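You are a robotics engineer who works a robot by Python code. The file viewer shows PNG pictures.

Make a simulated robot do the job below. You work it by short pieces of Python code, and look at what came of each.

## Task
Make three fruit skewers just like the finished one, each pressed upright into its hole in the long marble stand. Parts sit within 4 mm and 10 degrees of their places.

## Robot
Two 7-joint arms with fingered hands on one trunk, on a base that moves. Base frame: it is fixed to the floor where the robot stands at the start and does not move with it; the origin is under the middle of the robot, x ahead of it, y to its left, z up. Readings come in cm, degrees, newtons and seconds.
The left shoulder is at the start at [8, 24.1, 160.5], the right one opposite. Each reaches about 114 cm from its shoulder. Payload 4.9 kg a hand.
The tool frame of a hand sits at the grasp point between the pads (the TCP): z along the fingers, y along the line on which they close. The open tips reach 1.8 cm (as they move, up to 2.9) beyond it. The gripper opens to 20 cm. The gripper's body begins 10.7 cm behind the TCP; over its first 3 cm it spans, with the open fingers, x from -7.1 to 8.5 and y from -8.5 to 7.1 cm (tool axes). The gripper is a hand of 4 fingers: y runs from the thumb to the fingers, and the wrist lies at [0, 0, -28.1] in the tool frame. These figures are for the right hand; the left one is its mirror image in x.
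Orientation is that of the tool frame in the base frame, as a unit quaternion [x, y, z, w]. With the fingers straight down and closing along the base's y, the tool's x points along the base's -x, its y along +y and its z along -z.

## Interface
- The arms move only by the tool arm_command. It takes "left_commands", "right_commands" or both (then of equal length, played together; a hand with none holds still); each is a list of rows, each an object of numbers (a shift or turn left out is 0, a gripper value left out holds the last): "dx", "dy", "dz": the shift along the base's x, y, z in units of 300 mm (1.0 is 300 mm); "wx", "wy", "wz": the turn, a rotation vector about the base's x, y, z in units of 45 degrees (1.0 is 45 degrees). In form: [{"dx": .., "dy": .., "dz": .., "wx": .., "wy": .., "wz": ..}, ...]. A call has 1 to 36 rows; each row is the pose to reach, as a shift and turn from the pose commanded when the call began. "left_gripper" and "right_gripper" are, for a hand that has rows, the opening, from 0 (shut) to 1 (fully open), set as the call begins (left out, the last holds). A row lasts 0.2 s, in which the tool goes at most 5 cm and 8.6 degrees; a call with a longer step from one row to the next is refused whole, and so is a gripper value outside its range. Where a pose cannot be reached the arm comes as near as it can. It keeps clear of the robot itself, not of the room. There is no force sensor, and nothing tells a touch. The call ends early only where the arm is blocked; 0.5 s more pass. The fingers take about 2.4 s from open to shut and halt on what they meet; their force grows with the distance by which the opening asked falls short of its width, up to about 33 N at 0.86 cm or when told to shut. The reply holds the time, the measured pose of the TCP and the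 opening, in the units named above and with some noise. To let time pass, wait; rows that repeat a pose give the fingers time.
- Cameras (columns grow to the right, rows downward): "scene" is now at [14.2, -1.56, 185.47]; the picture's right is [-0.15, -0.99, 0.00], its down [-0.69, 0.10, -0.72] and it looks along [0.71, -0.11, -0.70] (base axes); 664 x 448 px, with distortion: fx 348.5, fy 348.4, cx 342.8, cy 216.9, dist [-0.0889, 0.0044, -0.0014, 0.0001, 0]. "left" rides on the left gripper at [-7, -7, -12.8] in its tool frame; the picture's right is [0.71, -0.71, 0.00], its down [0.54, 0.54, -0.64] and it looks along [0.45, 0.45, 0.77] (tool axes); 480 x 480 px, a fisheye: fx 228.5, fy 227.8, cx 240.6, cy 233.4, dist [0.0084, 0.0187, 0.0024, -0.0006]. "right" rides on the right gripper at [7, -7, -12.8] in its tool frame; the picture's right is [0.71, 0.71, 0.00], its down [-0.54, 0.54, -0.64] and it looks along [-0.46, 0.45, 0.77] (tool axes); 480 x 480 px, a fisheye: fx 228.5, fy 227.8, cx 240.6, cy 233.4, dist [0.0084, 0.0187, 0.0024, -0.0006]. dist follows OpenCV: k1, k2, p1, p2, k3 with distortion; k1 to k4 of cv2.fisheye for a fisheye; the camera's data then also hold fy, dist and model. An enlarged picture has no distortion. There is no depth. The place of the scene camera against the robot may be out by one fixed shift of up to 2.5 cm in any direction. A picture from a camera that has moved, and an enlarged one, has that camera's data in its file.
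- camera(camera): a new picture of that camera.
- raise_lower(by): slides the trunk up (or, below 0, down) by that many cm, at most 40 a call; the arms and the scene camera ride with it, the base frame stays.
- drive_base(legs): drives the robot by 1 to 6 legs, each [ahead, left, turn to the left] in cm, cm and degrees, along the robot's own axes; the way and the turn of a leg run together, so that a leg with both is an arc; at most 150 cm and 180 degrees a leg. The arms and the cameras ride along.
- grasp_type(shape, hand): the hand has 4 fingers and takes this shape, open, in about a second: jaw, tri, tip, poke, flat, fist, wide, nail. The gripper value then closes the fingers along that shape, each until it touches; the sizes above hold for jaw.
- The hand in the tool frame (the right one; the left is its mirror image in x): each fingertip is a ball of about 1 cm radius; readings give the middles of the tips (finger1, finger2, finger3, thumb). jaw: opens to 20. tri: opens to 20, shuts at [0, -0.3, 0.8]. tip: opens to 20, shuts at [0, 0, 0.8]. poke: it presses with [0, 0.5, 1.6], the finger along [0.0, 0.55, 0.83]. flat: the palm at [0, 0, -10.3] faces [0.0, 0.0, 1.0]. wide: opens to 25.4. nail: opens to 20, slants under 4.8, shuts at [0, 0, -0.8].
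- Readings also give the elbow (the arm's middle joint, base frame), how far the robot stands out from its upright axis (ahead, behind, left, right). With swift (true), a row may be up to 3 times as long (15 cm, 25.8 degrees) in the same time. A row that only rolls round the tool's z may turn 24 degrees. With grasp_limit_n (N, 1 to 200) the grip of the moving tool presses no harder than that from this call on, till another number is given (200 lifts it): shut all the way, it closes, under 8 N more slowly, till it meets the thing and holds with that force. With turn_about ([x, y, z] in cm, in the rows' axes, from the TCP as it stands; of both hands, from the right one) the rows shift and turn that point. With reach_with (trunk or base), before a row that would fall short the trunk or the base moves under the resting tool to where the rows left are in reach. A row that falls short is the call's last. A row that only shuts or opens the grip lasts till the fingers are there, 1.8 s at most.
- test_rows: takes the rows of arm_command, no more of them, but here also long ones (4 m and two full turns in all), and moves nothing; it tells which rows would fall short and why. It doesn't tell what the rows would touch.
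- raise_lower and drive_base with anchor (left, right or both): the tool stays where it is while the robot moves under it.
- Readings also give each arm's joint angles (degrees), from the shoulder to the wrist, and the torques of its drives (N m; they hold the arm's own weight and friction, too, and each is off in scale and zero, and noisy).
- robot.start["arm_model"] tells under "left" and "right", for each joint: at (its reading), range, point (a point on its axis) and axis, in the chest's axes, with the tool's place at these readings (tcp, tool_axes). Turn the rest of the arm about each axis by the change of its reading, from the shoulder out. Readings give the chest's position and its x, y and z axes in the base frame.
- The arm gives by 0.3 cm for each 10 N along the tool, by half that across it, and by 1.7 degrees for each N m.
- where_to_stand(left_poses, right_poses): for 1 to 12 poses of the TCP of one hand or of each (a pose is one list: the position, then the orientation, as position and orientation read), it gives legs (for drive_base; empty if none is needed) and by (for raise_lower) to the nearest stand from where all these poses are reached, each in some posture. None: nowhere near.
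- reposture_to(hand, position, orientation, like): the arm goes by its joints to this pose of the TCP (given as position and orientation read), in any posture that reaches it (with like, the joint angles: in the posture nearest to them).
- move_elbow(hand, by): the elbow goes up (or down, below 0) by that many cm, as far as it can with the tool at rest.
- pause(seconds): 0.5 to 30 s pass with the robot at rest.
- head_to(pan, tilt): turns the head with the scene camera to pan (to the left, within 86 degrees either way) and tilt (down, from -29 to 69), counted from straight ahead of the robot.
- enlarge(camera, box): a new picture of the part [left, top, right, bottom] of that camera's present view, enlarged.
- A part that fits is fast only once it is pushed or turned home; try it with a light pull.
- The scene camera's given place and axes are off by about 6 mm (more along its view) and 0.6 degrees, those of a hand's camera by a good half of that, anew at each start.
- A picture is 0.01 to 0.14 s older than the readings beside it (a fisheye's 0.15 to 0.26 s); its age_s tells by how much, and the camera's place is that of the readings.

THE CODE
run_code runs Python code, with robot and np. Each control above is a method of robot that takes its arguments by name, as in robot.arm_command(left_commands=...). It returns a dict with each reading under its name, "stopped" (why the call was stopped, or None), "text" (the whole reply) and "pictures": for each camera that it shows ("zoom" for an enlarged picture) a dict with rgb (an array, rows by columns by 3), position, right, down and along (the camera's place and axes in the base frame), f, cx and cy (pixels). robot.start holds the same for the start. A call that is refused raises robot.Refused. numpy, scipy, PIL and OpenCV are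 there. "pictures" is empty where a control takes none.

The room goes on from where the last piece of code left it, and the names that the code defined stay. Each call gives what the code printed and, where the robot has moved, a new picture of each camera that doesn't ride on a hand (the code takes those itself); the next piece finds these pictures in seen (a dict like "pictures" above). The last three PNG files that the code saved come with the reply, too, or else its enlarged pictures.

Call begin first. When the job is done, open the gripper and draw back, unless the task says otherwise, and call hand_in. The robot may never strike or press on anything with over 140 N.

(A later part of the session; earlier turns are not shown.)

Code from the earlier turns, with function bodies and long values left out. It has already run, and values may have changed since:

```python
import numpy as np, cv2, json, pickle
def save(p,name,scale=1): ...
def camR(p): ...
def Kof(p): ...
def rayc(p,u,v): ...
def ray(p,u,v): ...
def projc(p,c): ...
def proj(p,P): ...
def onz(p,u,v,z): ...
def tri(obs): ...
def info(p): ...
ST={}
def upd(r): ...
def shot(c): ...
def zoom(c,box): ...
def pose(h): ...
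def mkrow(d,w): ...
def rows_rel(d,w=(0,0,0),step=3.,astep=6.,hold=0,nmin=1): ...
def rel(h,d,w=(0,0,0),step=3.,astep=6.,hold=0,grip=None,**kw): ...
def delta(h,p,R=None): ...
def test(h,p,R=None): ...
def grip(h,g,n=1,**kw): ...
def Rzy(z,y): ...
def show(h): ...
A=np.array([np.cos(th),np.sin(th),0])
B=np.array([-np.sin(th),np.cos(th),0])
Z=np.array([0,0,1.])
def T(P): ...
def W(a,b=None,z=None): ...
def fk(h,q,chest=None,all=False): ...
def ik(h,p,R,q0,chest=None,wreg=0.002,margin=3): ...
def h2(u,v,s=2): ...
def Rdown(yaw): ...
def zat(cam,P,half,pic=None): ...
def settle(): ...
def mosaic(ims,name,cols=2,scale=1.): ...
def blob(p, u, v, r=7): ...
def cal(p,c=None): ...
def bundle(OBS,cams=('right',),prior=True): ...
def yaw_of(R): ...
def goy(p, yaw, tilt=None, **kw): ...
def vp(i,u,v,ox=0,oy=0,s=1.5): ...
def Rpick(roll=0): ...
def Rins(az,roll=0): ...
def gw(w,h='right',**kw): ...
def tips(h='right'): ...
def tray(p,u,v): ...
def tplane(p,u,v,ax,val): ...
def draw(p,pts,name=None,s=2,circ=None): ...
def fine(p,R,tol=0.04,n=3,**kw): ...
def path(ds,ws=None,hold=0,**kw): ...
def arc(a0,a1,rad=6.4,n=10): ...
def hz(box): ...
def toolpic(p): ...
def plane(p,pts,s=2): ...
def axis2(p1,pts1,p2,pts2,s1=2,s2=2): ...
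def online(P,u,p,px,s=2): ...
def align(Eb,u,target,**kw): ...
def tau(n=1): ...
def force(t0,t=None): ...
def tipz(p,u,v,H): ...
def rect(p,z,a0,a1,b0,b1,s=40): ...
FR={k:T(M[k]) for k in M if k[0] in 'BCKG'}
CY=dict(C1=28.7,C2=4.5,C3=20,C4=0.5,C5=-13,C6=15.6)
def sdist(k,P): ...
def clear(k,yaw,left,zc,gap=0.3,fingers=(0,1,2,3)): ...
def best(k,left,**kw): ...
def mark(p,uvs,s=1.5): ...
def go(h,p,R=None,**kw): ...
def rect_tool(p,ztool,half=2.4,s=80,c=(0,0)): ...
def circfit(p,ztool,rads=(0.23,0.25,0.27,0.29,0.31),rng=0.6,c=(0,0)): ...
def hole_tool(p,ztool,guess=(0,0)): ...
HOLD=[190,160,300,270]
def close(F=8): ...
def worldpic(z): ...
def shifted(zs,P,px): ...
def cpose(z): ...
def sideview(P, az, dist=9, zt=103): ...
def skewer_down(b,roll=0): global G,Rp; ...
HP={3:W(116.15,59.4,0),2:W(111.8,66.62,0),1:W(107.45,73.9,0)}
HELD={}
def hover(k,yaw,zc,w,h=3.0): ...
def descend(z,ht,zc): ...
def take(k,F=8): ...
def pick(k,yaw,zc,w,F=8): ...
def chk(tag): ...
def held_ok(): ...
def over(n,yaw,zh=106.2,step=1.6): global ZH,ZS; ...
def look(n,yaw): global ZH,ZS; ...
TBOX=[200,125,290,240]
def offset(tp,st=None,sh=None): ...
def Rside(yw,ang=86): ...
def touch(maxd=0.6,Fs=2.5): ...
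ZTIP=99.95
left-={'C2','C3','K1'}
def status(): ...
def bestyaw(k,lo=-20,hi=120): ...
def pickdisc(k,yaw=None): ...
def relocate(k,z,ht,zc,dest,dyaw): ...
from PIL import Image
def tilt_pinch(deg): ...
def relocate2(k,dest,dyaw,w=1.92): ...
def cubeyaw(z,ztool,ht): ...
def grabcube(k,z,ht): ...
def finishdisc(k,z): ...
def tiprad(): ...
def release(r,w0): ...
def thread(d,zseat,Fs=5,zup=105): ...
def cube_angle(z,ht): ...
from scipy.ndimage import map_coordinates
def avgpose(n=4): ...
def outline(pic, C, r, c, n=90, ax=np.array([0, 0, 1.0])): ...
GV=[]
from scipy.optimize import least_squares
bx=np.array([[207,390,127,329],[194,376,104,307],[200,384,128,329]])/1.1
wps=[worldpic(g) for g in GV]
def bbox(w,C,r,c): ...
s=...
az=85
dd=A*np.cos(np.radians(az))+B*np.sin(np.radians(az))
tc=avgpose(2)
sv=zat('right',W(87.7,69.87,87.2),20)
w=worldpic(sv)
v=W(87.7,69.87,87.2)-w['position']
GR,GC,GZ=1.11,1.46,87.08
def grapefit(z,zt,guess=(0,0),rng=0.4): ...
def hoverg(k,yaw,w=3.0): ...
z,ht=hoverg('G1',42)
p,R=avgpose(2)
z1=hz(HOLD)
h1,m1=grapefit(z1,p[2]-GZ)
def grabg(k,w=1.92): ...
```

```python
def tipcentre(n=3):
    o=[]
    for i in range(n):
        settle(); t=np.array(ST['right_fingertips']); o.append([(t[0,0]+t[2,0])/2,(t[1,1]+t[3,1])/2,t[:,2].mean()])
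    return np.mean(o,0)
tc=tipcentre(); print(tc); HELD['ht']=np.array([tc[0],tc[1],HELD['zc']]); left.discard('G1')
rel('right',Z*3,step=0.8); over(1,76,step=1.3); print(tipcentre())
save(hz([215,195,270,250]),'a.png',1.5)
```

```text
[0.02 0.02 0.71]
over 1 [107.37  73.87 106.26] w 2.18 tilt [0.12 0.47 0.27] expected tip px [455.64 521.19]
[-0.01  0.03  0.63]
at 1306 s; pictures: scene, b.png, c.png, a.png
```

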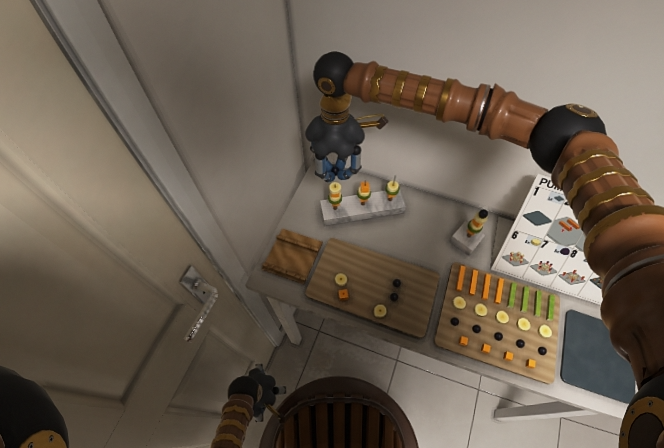

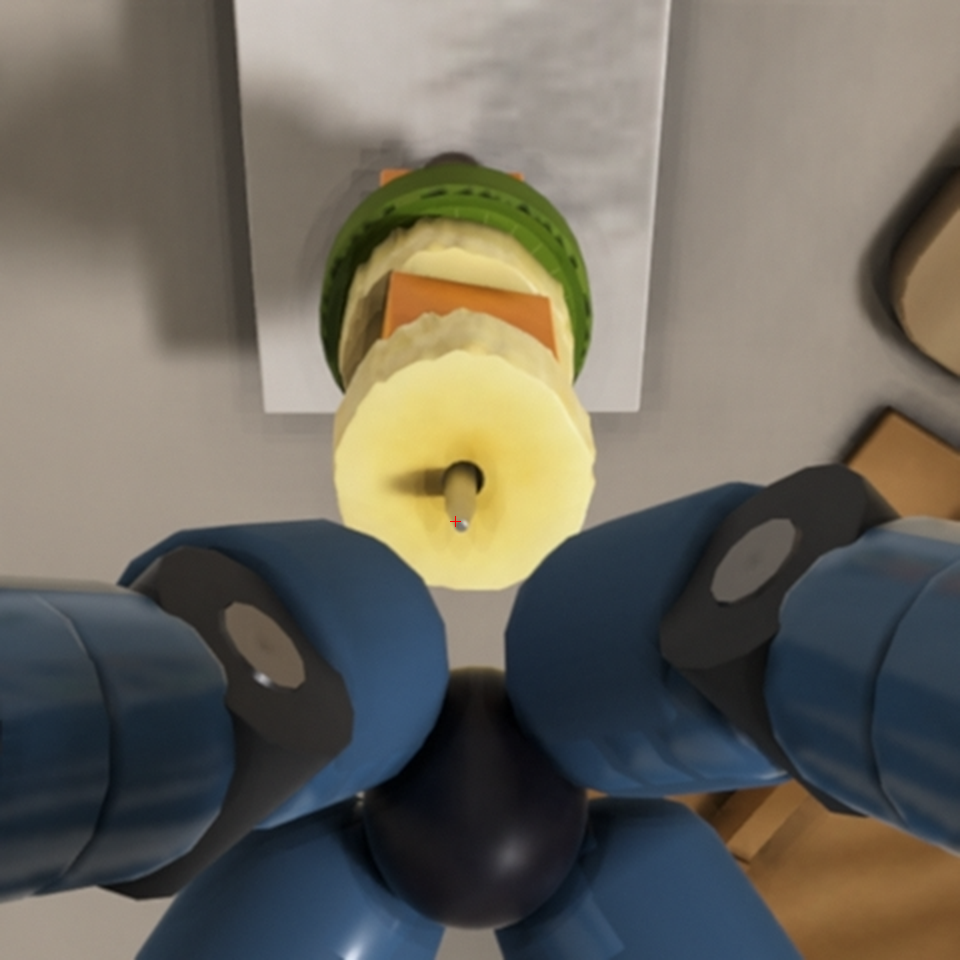

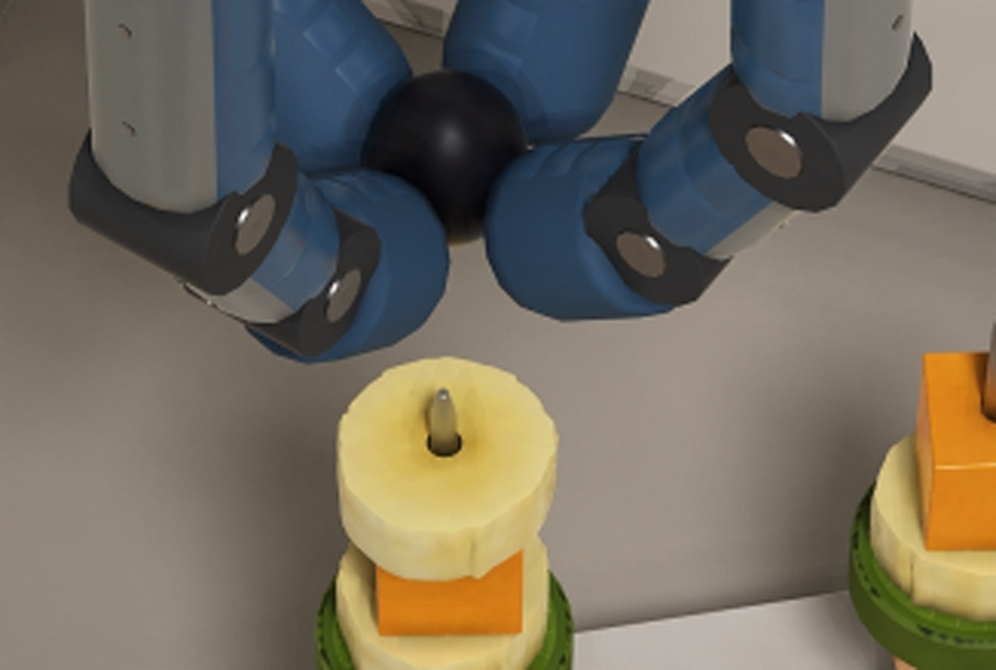

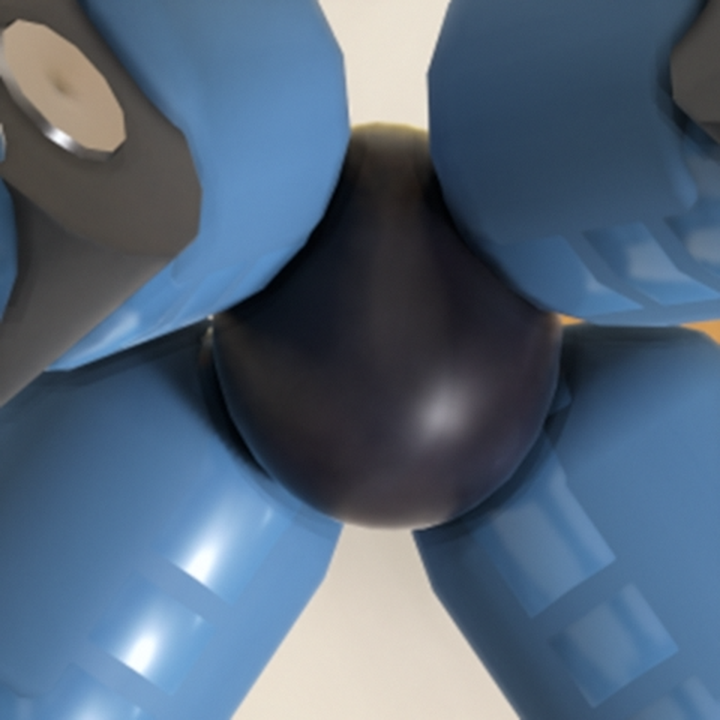

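```python
def gcentre(bb):
    tp=toolpic(ZH); b=(np.array(bb)+.5)/2-.5; t=tipcentre(2)
    def res(x):
        e=bbox(tp,x[:3],GR,GC)-b
        return np.r_[(e[0]+e[1])/2,(e[2]+e[3])/2,(x[0]-t[0])*20,(x[1]-t[1])*20,(x[2]-1.0)*20]
    s=least_squares(res,[0,0,1.0]); print('grape centre',s.x,'box residual',bbox(tp,s.x,GR,GC)-b,'tips',t)
    HELD.update(ht=s.x,zc=s.x[2],zbot=s.x[2]+1.0)
gcentre([364,587,668,928])
d=offset((461,526),(444,393),(448,157))
```

```text
grape centre [0.01 0.03 0.96] box residual [-2.55  2.3  -0.95  0.01] tips [ 0.04 -0.02  0.59]
by height [0.04 0.05 0.  ]
by two views [0.   0.11 0.  ] z 99.82 [0. 0.]
at 1307 s; pictures: scene
```

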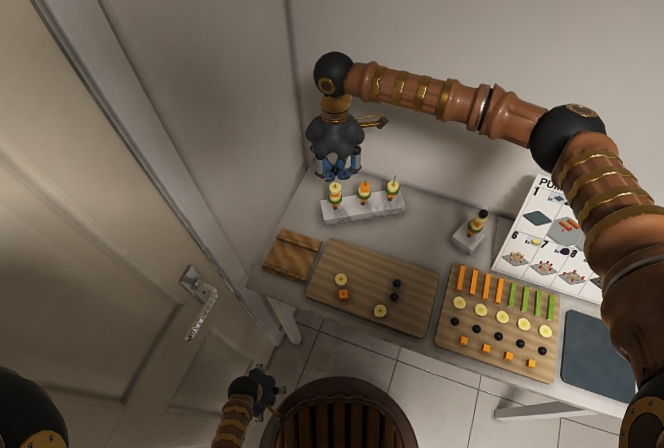

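```python
def gdown(d,Fmax=6,zend=98.6):
    global GZN,GT0
    p=ZH['tcp'][0]; z=p[2]; zb=HELD['zbot']
    dz=z-(ZTIP+zb+0.4); path([d*min(1,i/3)-Z*dz*i/6 for i in range(1,7)]); settle(); z-=dz
    GT0=tau(3); ims=[hz(TBOX)]
    while z-zb>zend:
        rel('right',-Z*0.15,step=0.08); settle(); z-=0.15; F=force(GT0); print(round(z-zb,2),round(pose('right')[0][2]-zb,2),F)
        if F[2]>(Fmax if z-zb<99.45 else 2.8): break
    GZN=z; ims.append(hz(TBOX)); mosaic(ims,'d.png',2,1.5); save(zat('scene',HP[ZH['n']]+Z*100,14),'c.png',1.5)
gdown(d)
```

```text
100.2 100.26 [-0.23 -0.12  0.59]
100.05 100.07 [ 0.06  0.16 -0.64]
99.9 99.91 [-0.14 -0.04  0.65]
99.75 99.75 [-0.13  0.17  0.98]
99.6 99.53 [0.02 0.11 0.12]
99.45 99.5 [ 0.15 -0.07  0.42]
99.3 99.35 [ 0.07 -0.44  0.27]
99.15 99.08 [-0.07  0.06  0.06]
99.0 99.04 [ 0.15 -0.27  0.76]
98.85 98.87 [ 0.46 -0.51  0.56]
98.7 98.75 [ 0.46 -0.42  1.97]
98.55 98.74 [ 0.15 -0.78  4.75]
at 1327 s; pictures: scene, d.png, c.png
```

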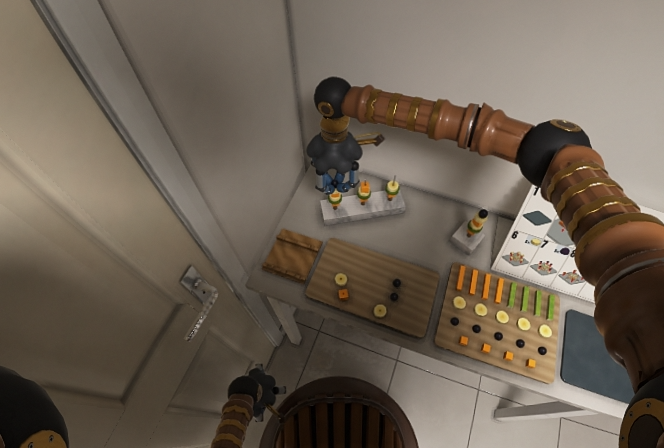

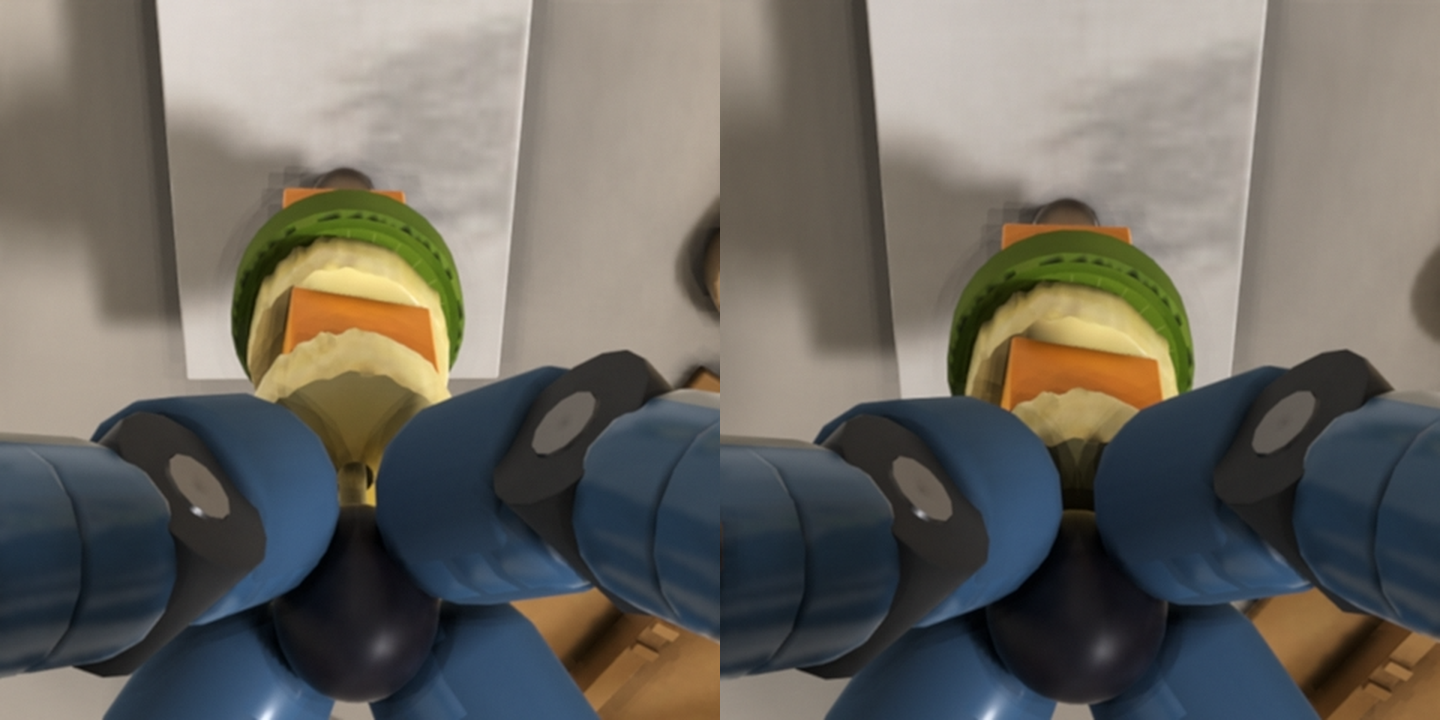

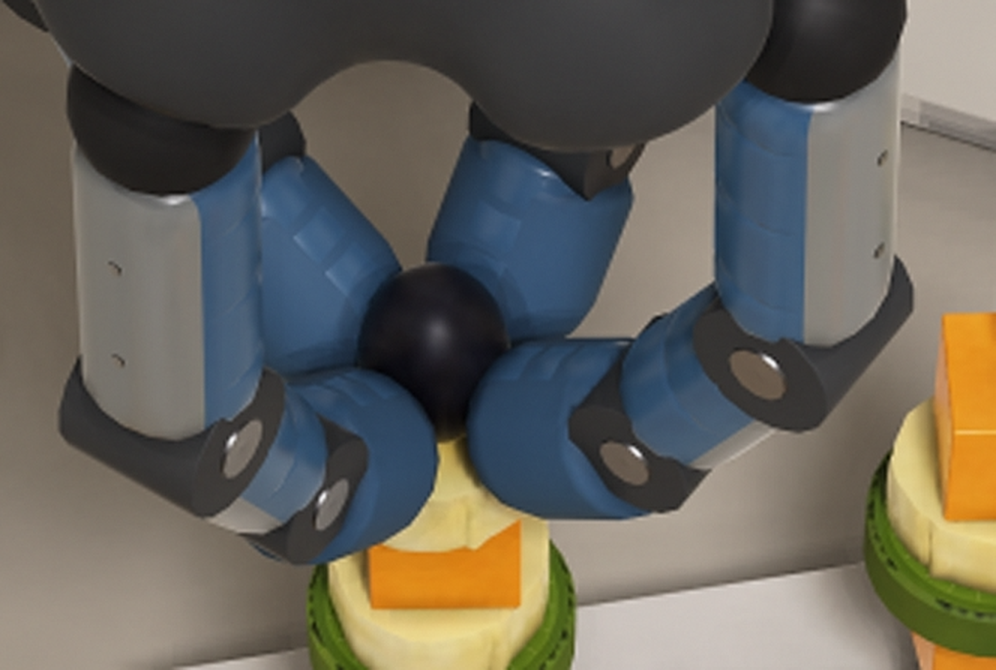

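```python
for i in range(2):
    rel('right',-Z*0.12,step=0.08); settle(); GZN-=0.12; print(round(pose('right')[0][2]-HELD['zbot'],2),force(GT0))
ims=[hz(TBOX)]
rel('right',Z*0.42,step=0.15); settle(); print(force(GT0))
release(1.11,3.2); ims.append(hz(TBOX)); rel('right',Z*5.5,step=1); settle(); ims.append(hz([180,80,310,230])); mosaic(ims,'d.png',3,1)
save(zat('scene',HP[1]+Z*96,22),'c.png',1.5)
```

```text
98.71 [-0.09 -0.19  5.82]
98.71 [ 0.01 -0.08  8.95]
[1.68 0.46 2.44]
  open 3.2 tip radii [2.47 2.54 2.6  2.49]
at 1336 s; pictures: scene, d.png, c.png
```

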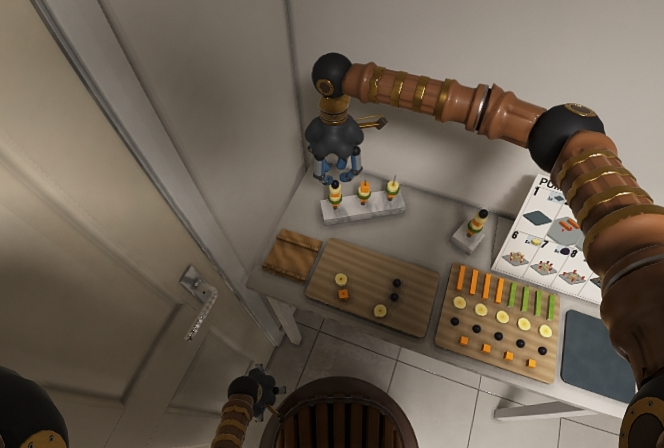

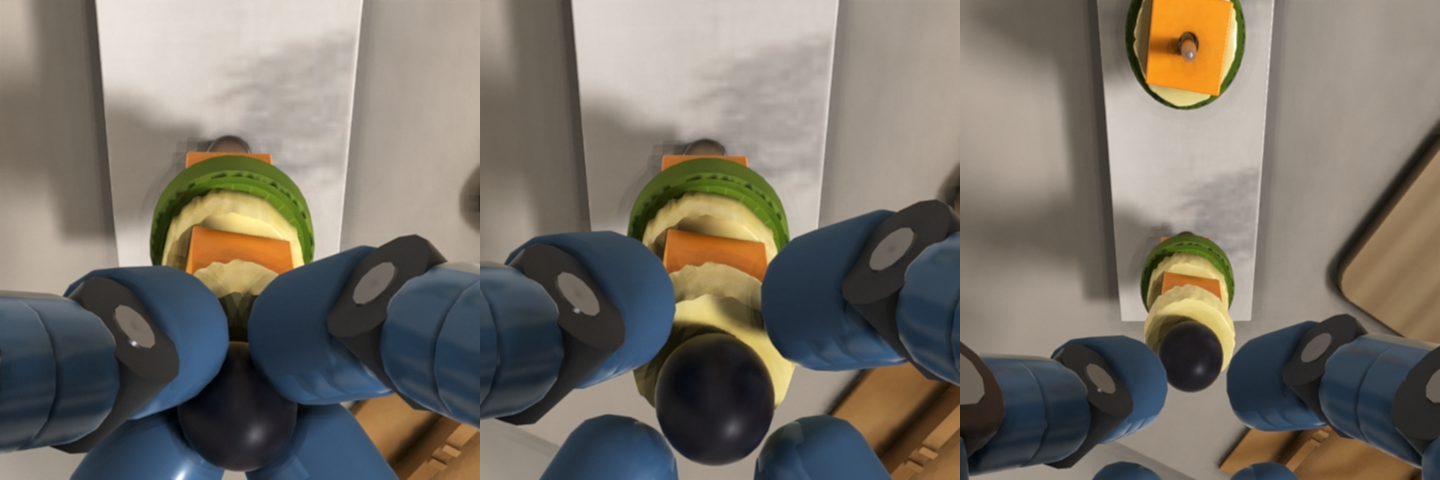

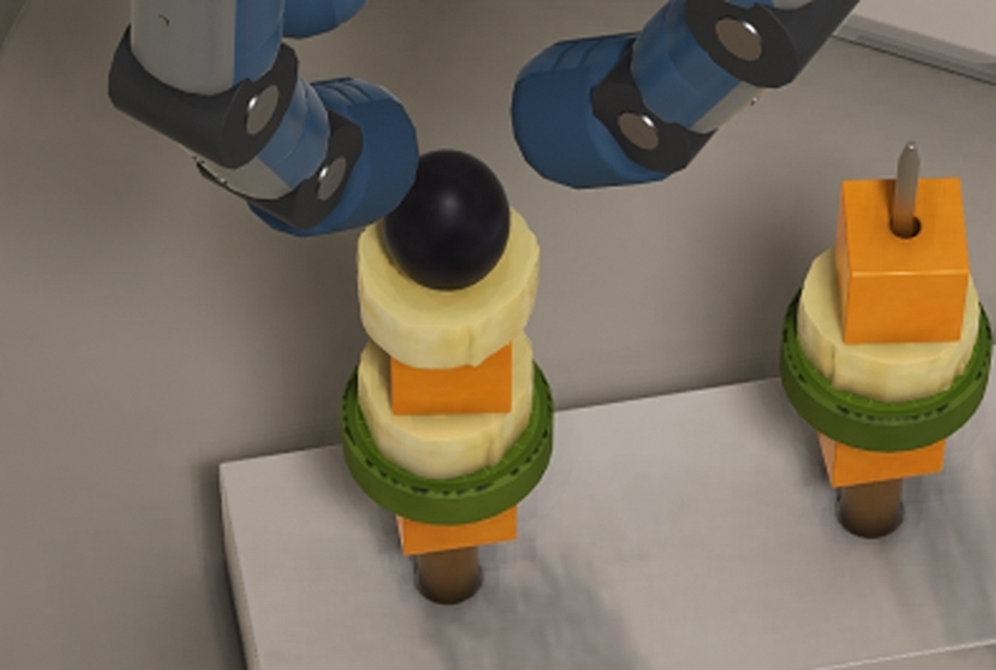

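```python
print([(y,round(clear('B2',y,left,87.25)[0],2)) for y in range(66,86,2)])
pickdisc('B2',76); over(2,76)
```

```text
[(66, np.float64(0.1)), (68, np.float64(0.21)), (70, np.float64(0.32)), (72, np.float64(0.43)), (74, np.float64(0.47)), (76, np.float64(0.36)), (78, np.float64(0.25)), (80, np.float64(0.13)), (82, np.float64(0.02)), (84, np.float64(-0.1))]
hover B2 [87.2  64.56 90.98] hole in tool [-0.02 -0.02  3.59] expected [-0.03  0.01  3.59] w 4.04
down [87.26 64.6  88.23] F [ 0.21 -0.21  0.35]
touch after 3 TCP z 88.11 F [-0.41  0.18  3.66]
closed [ 0.1  -0.03  0.67] lifted [ 0.1  -0.02  0.67] 3.03 [[2.39, -0.06, 0.67], [0.03, 2.43, 0.75], [-2.31, 0.06, 0.68], [-0.01, -2.38, 0.74]]
hole now [ 0.08 -0.02  0.67]
over 2 [111.66  66.36 106.11] w 3.03 tilt [ 0.37 -0.   -0.4 ] expected tip px [446.05 539.01]
at 1361 s; pictures: scene, a.png, b.png, c.png
```

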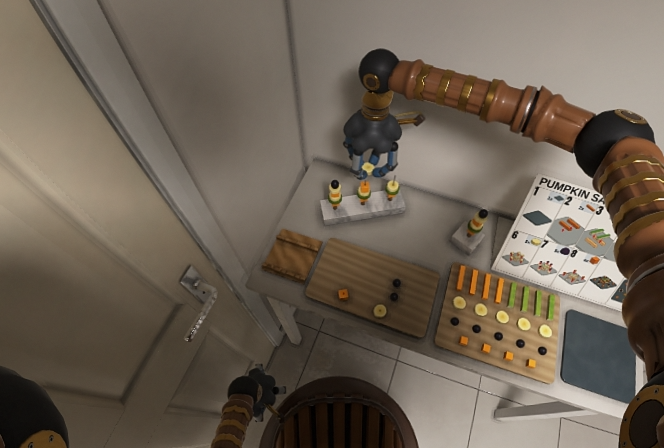

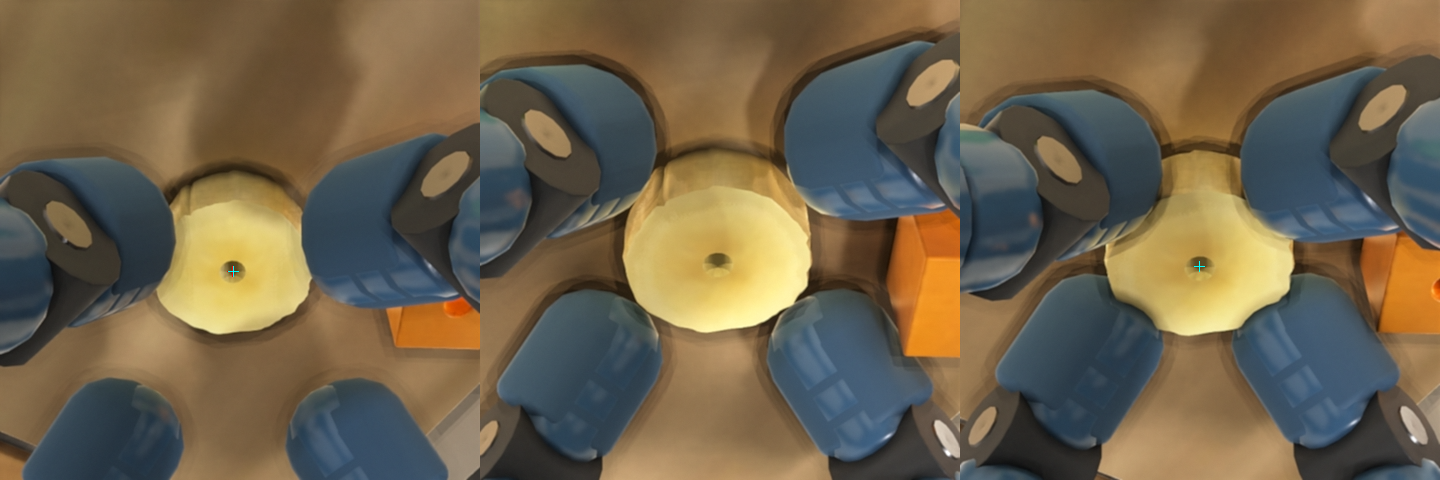

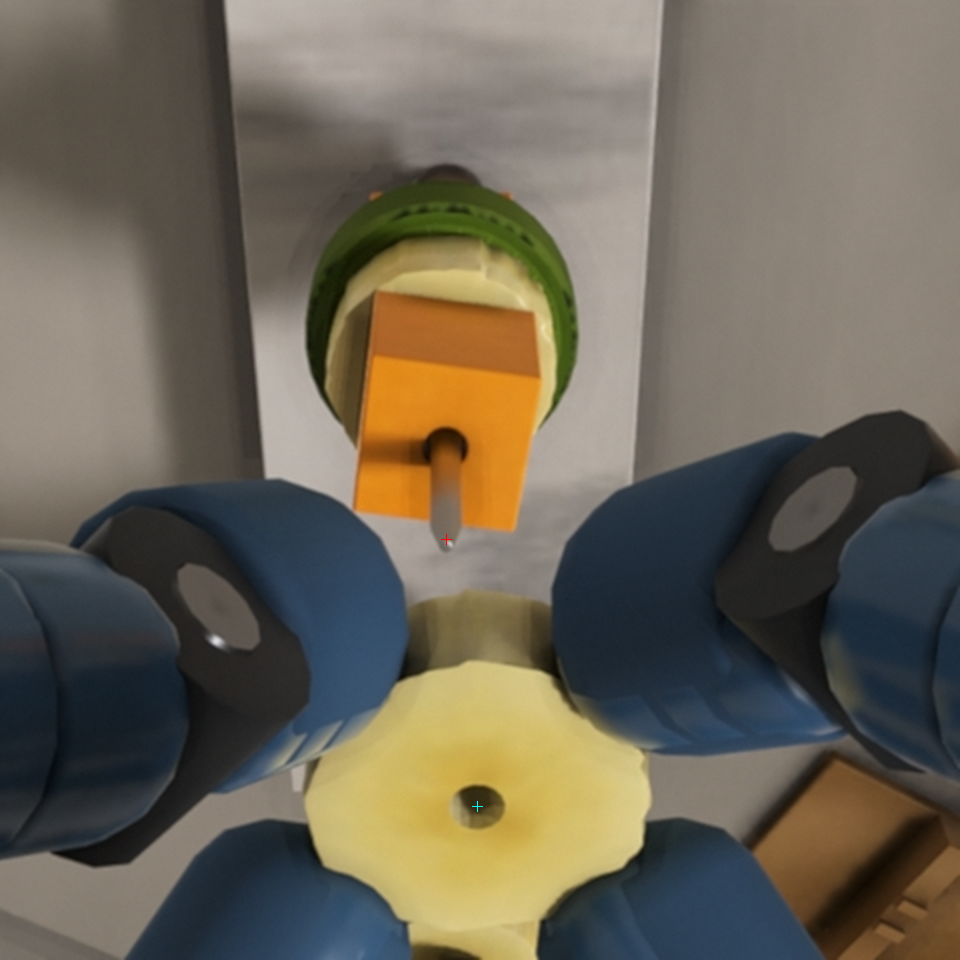

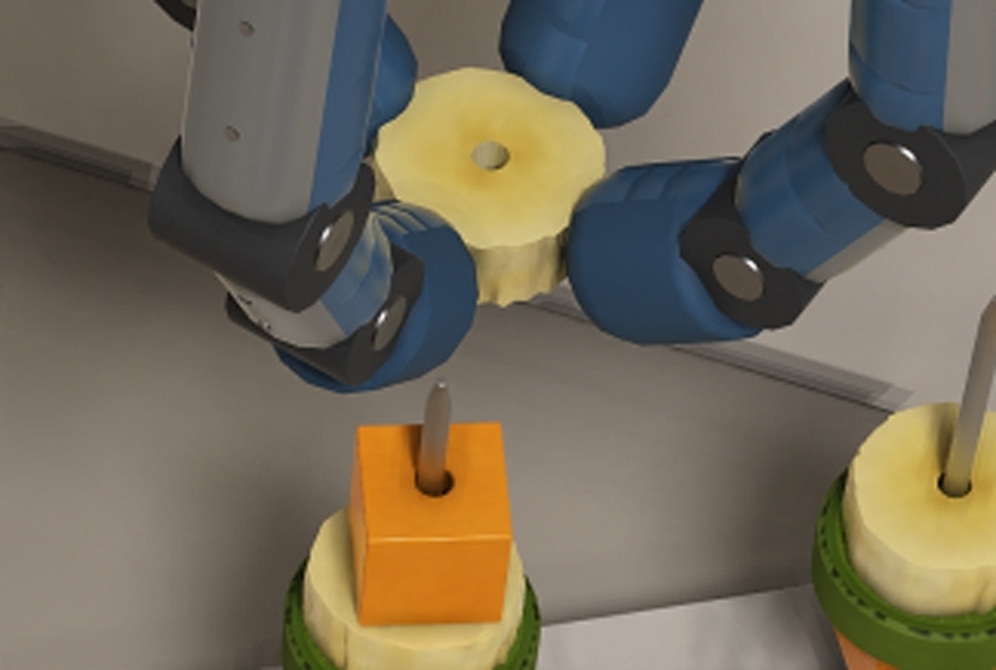

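```python
d=offset((446,547),(442,384),(489,155)); thread(d,97.4,5,zup=106)
z,ht=hover('C1',CY['C1'],87.3,2.9); a,im=cube_angle(z,ht); print(a)
Image.fromarray(im).resize((512,512)).save('b.png'); mosaic([z['mark']],'a.png',1,1.0)
```

```text
by height [0.1  0.42 0.  ]
by two views [0.1  0.37 0.  ] z 100.0 [0.03 0.03]
seated: bottom at 96.42 wanted 97.4 F [-0.03  0.08  0.5 ]
  open 4.14 tip radii [2.93 3.   3.12 3.06]
hover C1 [83.19 62.41 91.09] hole in tool [-0.07  0.14  2.81] expected [-0.09  0.03  2.81] w 2.93
-0.5
at 1391 s; pictures: scene, d.png, b.png, a.png
```

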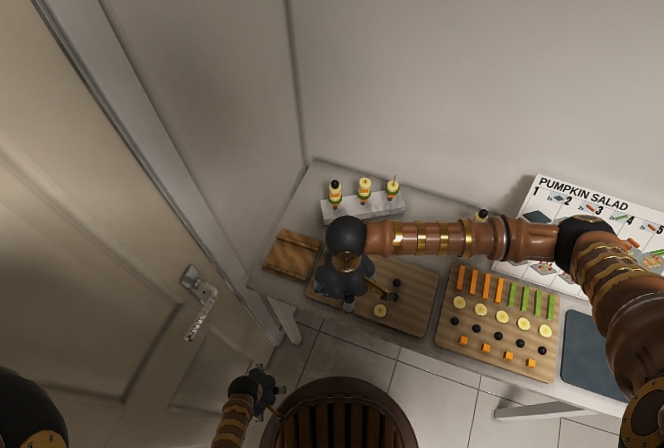

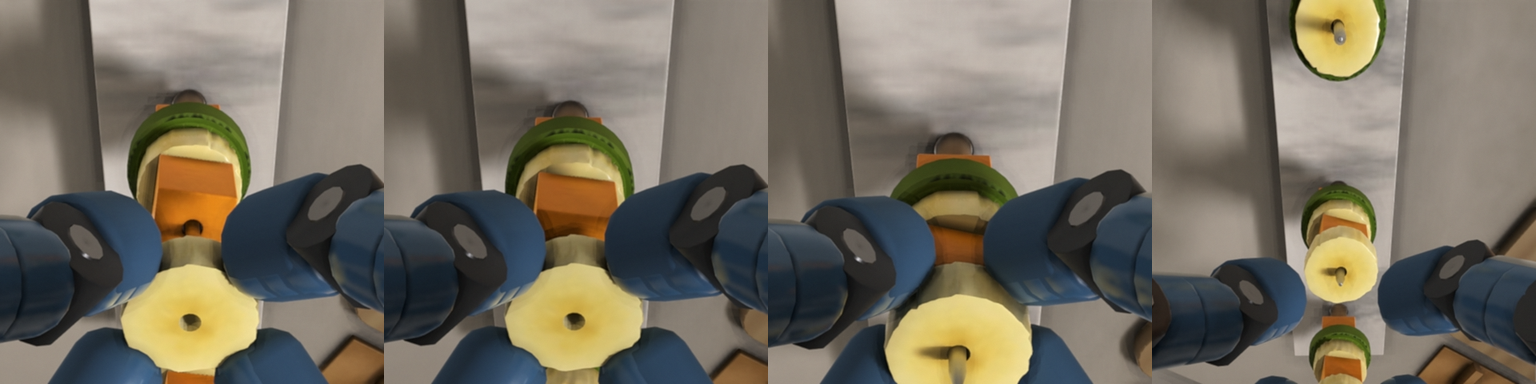

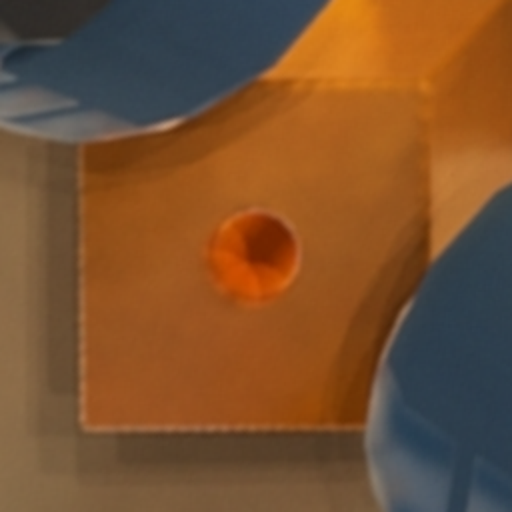

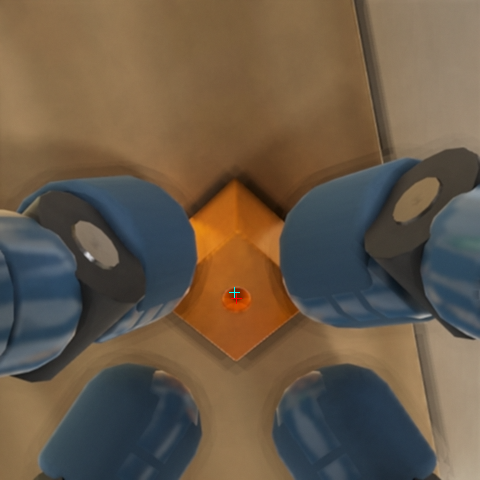

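```python
save(zat('scene',HP[2]+Z*96,28),'e.png',1.5); keep=np.array(Image.open('e.png'))
grabcube('C1',z,ht); over(3,23); Image.fromarray(keep).save('a.png')
```

```text
down [83.09 62.71 88.15] F [ 0.49 -0.85  2.52]
touch after 2 TCP z 88.09 F [-1.88 -1.56  3.58]
closed [ 0.01  0.01 -0.16] lifted [ 0.01  0.05 -0.16] 2.11 [[1.8, 0.03, 0.66], [0.02, 1.94, 0.73], [-1.77, -0.07, 0.69], [0.08, -1.86, 0.69]]
hole now [ 0.02  0.03 -0.16]
over 3 [116.08  59.39 106.38] w 2.04 tilt [0.53 0.07 0.11] expected tip px [457.06 519.25]
at 1410 s; pictures: scene, b.png, c.png, a.png
```

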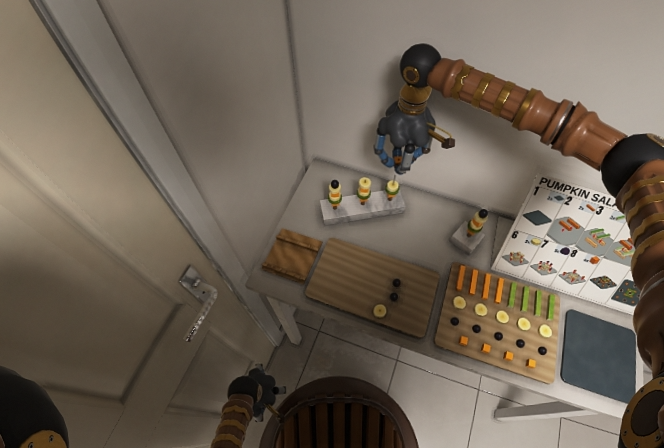

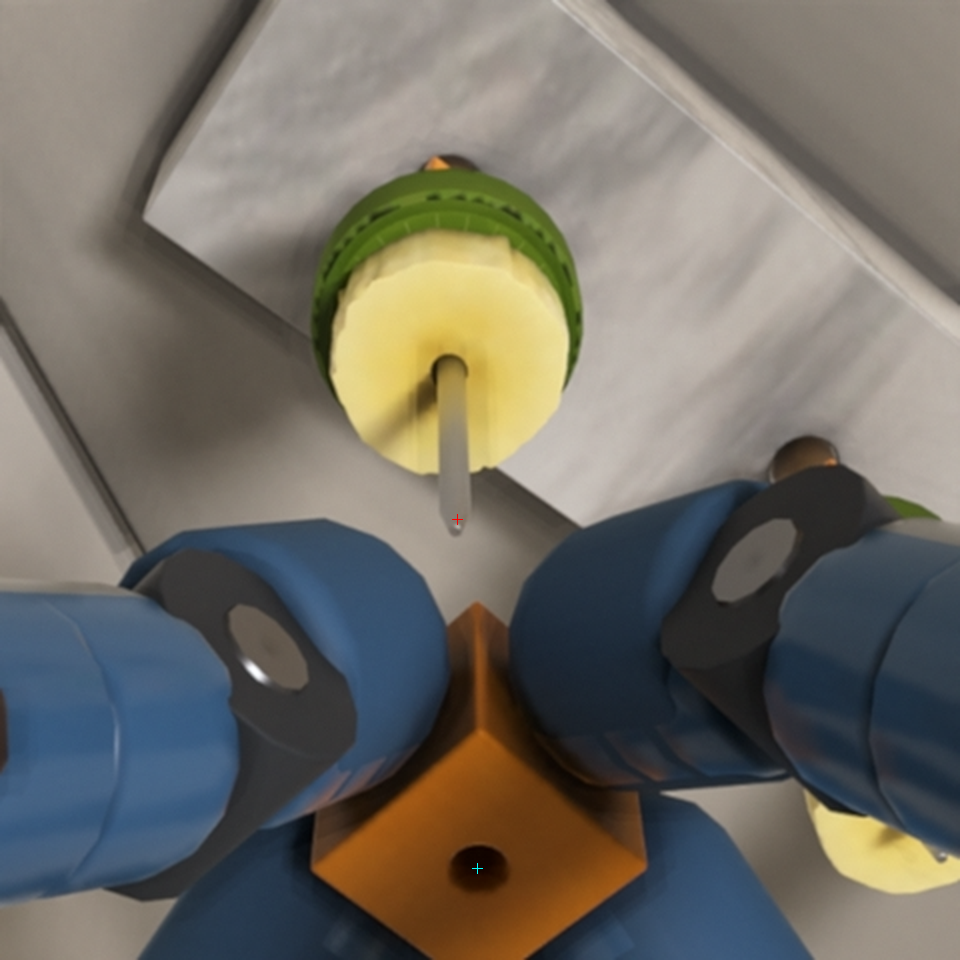

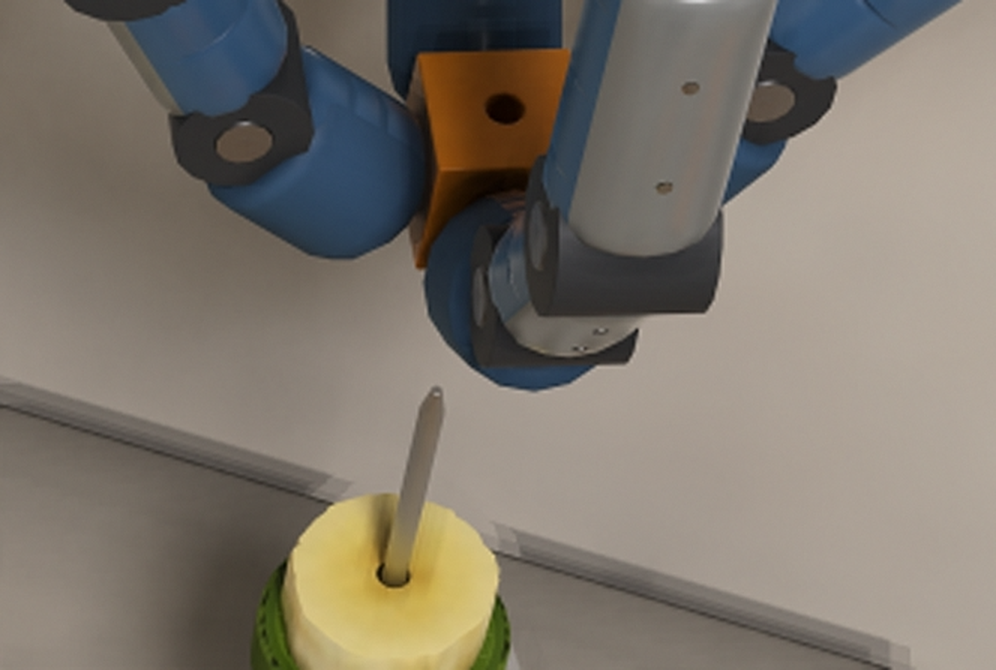

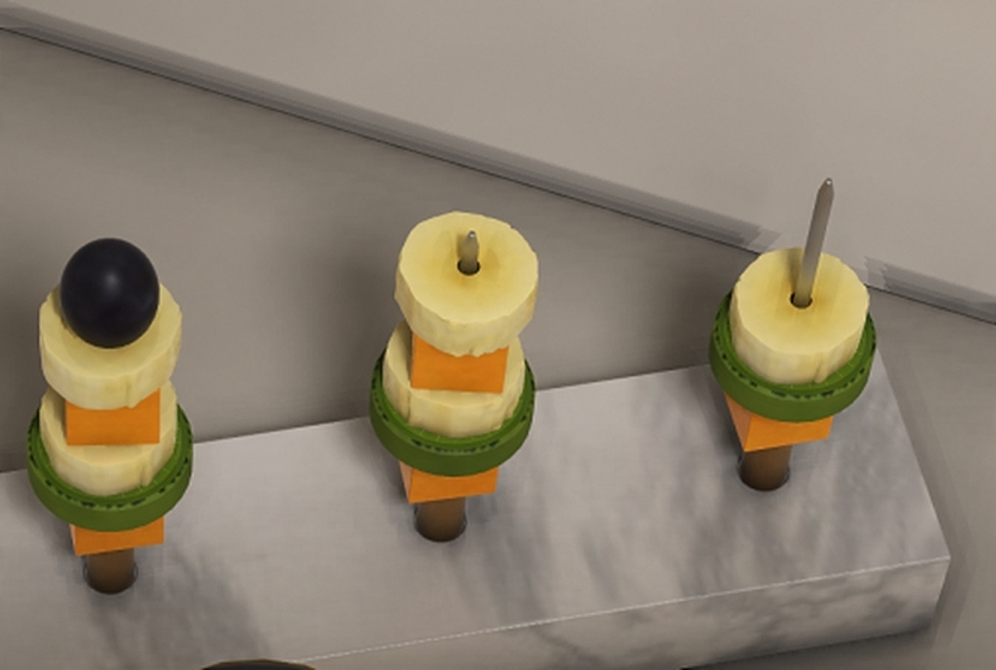

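```python
d=offset((456,529),(436,391),(505,108)); thread(d,95.2,5,zup=106)
print([(y,round(clear('B5',y,left,87.25)[0],2)) for y in range(10,120,10)])
```

```text
by height [0.18 0.08 0.  ]
by two views [0.18 0.1  0.  ] z 99.95 [0.01 0.01]
seated: bottom at 95.27 wanted 95.2 F [1.09 1.14 5.32]
  open 3.1 tip radii [2.51 2.46 2.46 2.43]
[(10, np.float64(1.11)), (20, np.float64(1.57)), (30, np.float64(1.0)), (40, np.float64(0.45)), (50, np.float64(0.0)), (60, np.float64(-0.25)), (70, np.float64(-0.2)), (80, np.float64(0.13)), (90, np.float64(0.61)), (100, np.float64(1.17)), (110, np.float64(1.54))]
at 1431 s; pictures: scene, d.png
```

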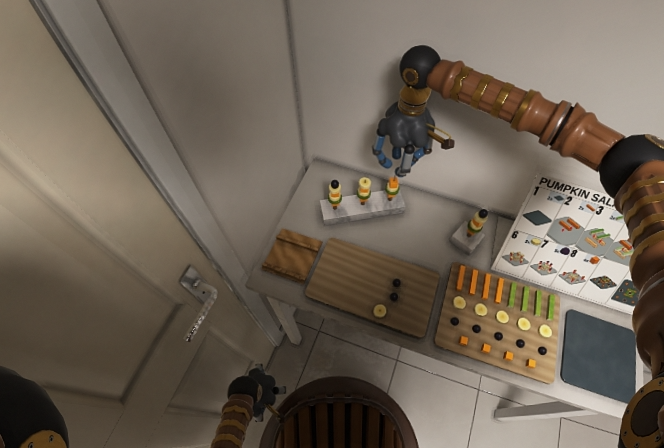

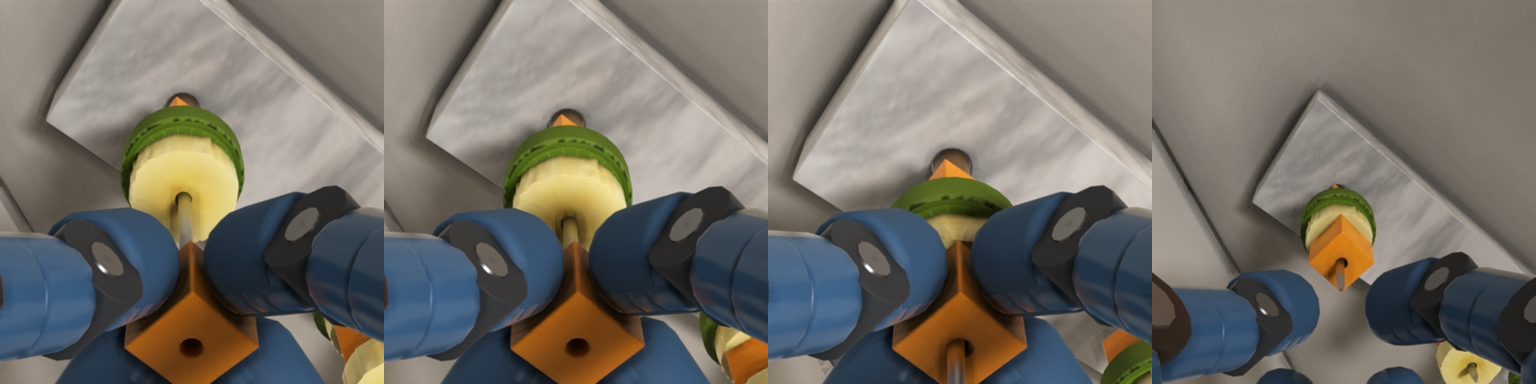

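```python
pickdisc('B5',20); rel('right',Z*1.5,step=1); over(3,76)
```

```text
hover B5 [82.61 51.95 91.28] hole in tool [0.09 0.1  3.89] expected [-0.04  0.19  3.89] w 3.87
down [82.5  52.18 88.16] F [0.37 0.47 0.81]
touch after 1 TCP z 88.15 F [ 0.36 -0.05  2.8 ]
closed [0.02 0.01 0.67] lifted [ 0.07 -0.03  0.67] 3.14 [[2.43, 0.07, 0.69], [0.07, 2.29, 0.68], [-2.39, 0.06, 0.77], [-0.05, -2.28, 0.7]]
hole now [ 0.07 -0.    0.67]
over 3 [116.23  59.38 106.1 ] w 3.16 tilt [-0.    0.26 -0.18] expected tip px [469.41 535.11]
at 1456 s; pictures: scene, a.png, b.png, c.png
```

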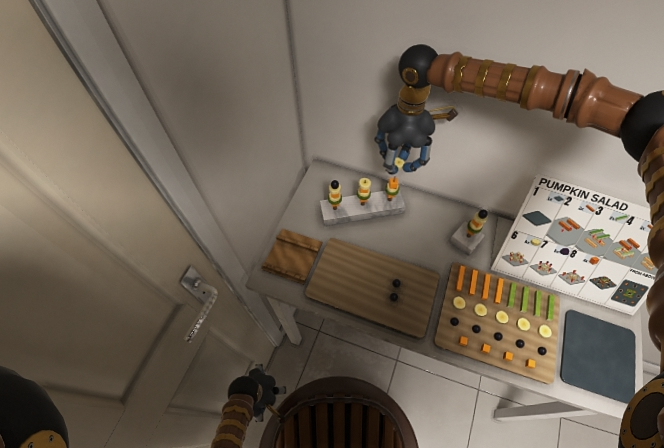

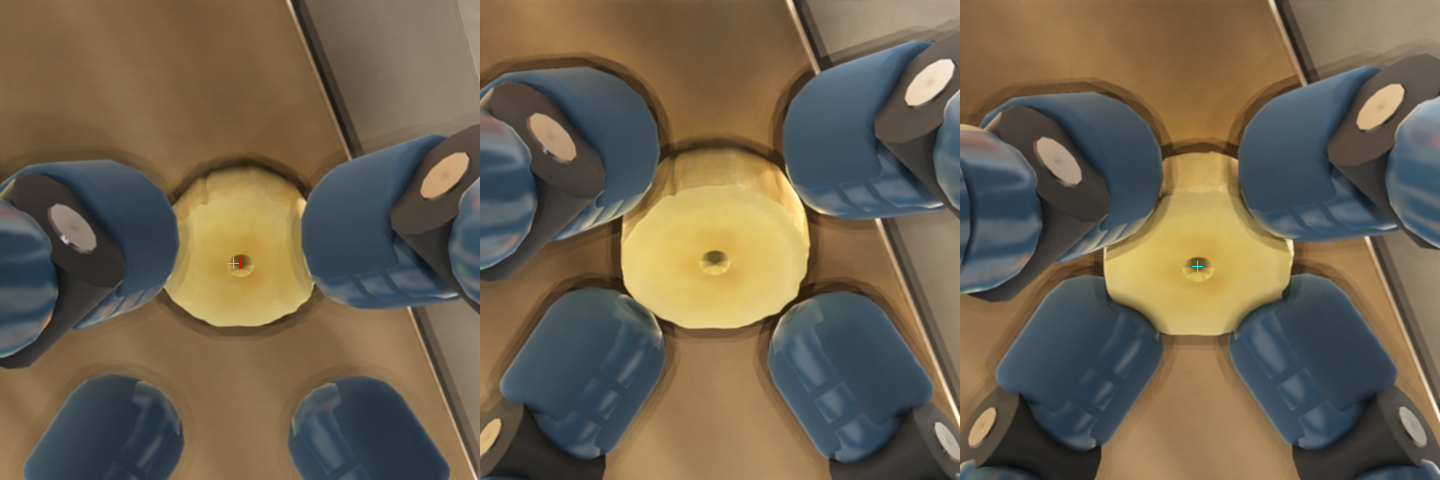

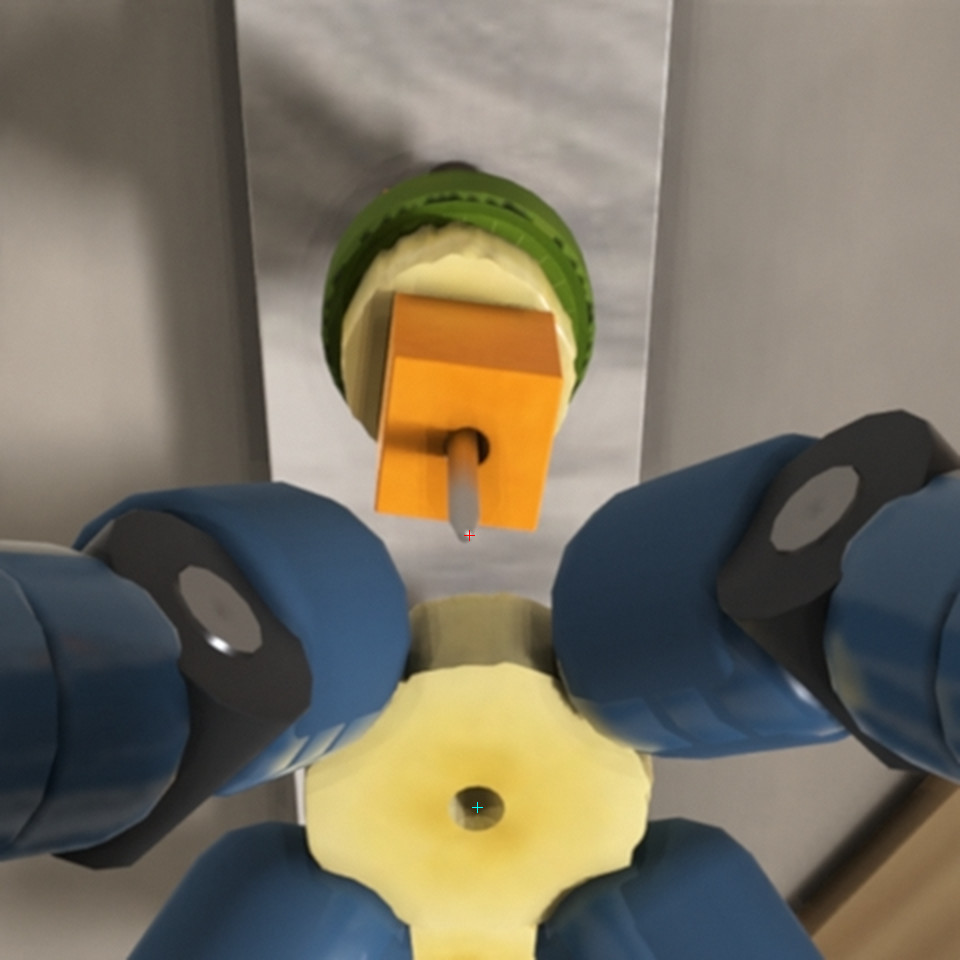

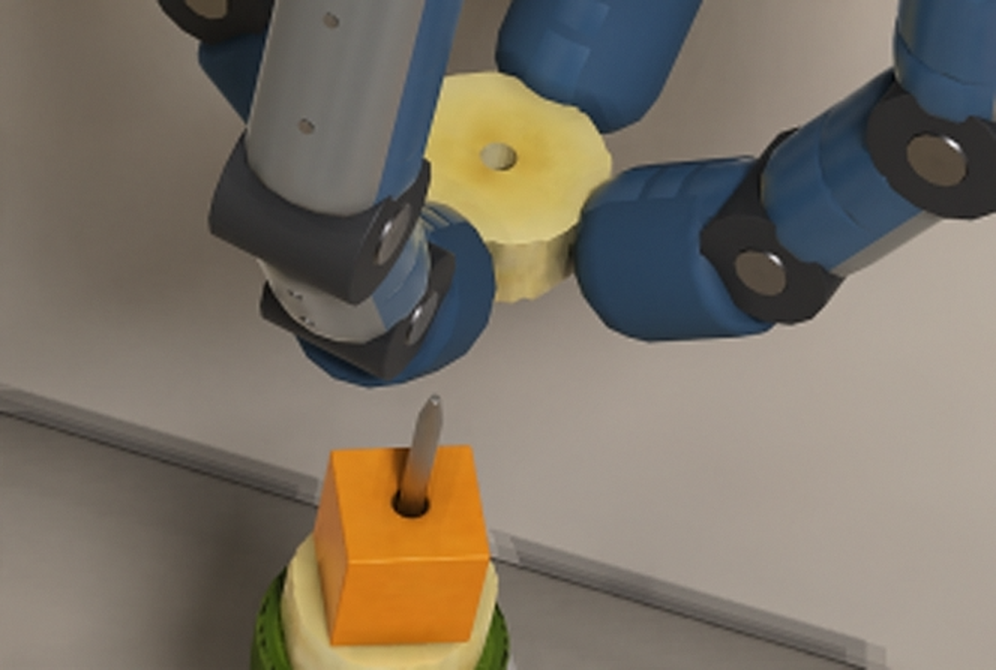

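```python
d=offset((465,537),(435,400),(498,156)); thread(d,97.4,4,zup=106)
goy(W(97,56,106),60,grip=8/20.); goy(W(89.4,50,96),50); GV=[]
for yaw in (50,-40):
    goy(W(89.4,50,93.5),yaw); settle(); tc=avgpose(3); zz=hz([180,120,300,240]); zz['tcp']=tc; GV.append(zz)
ims=[]
for k in ('G2','G3'):
    est=[]
    for g in GV:
        p,R=g['tcp']; gg=R.inv().apply(W(*FR[k][:2],GZ)-p); C,m=grapefit(g,gg[2],gg[:2],0.5); est.append(T(p+R.apply(C))); ims.append(m)
    print(k,est,FR[k]); FR[k]=np.mean(est,0)
mosaic(ims,'a.png',4,0.8); status()
```

```text
by height [-0.03  0.14  0.  ]
by two views [-0.04  0.15  0.  ] z 99.91 [0.01 0.01]
seated: bottom at 97.02 wanted 97.4 F [-0.58 -0.94  6.91]
  open 4.14 tip radii [3.01 2.98 2.97 3.02]
G2 [array([91.29, 50.2 , 87.08]), array([91.38, 50.26, 87.08])] [91.34 50.1  87.02]
G3 [array([87.32, 49.82, 87.08]), array([87.41, 49.88, 87.08])] [87.37 49.75 86.89]
G2 [(0.61, 'G3', -40), (0.6, 'G3', 140)]
G3 [(0.61, 'G2', 140), (0.6, 'G2', 50)]
at 1490 s; pictures: scene, d.png, a.png
```

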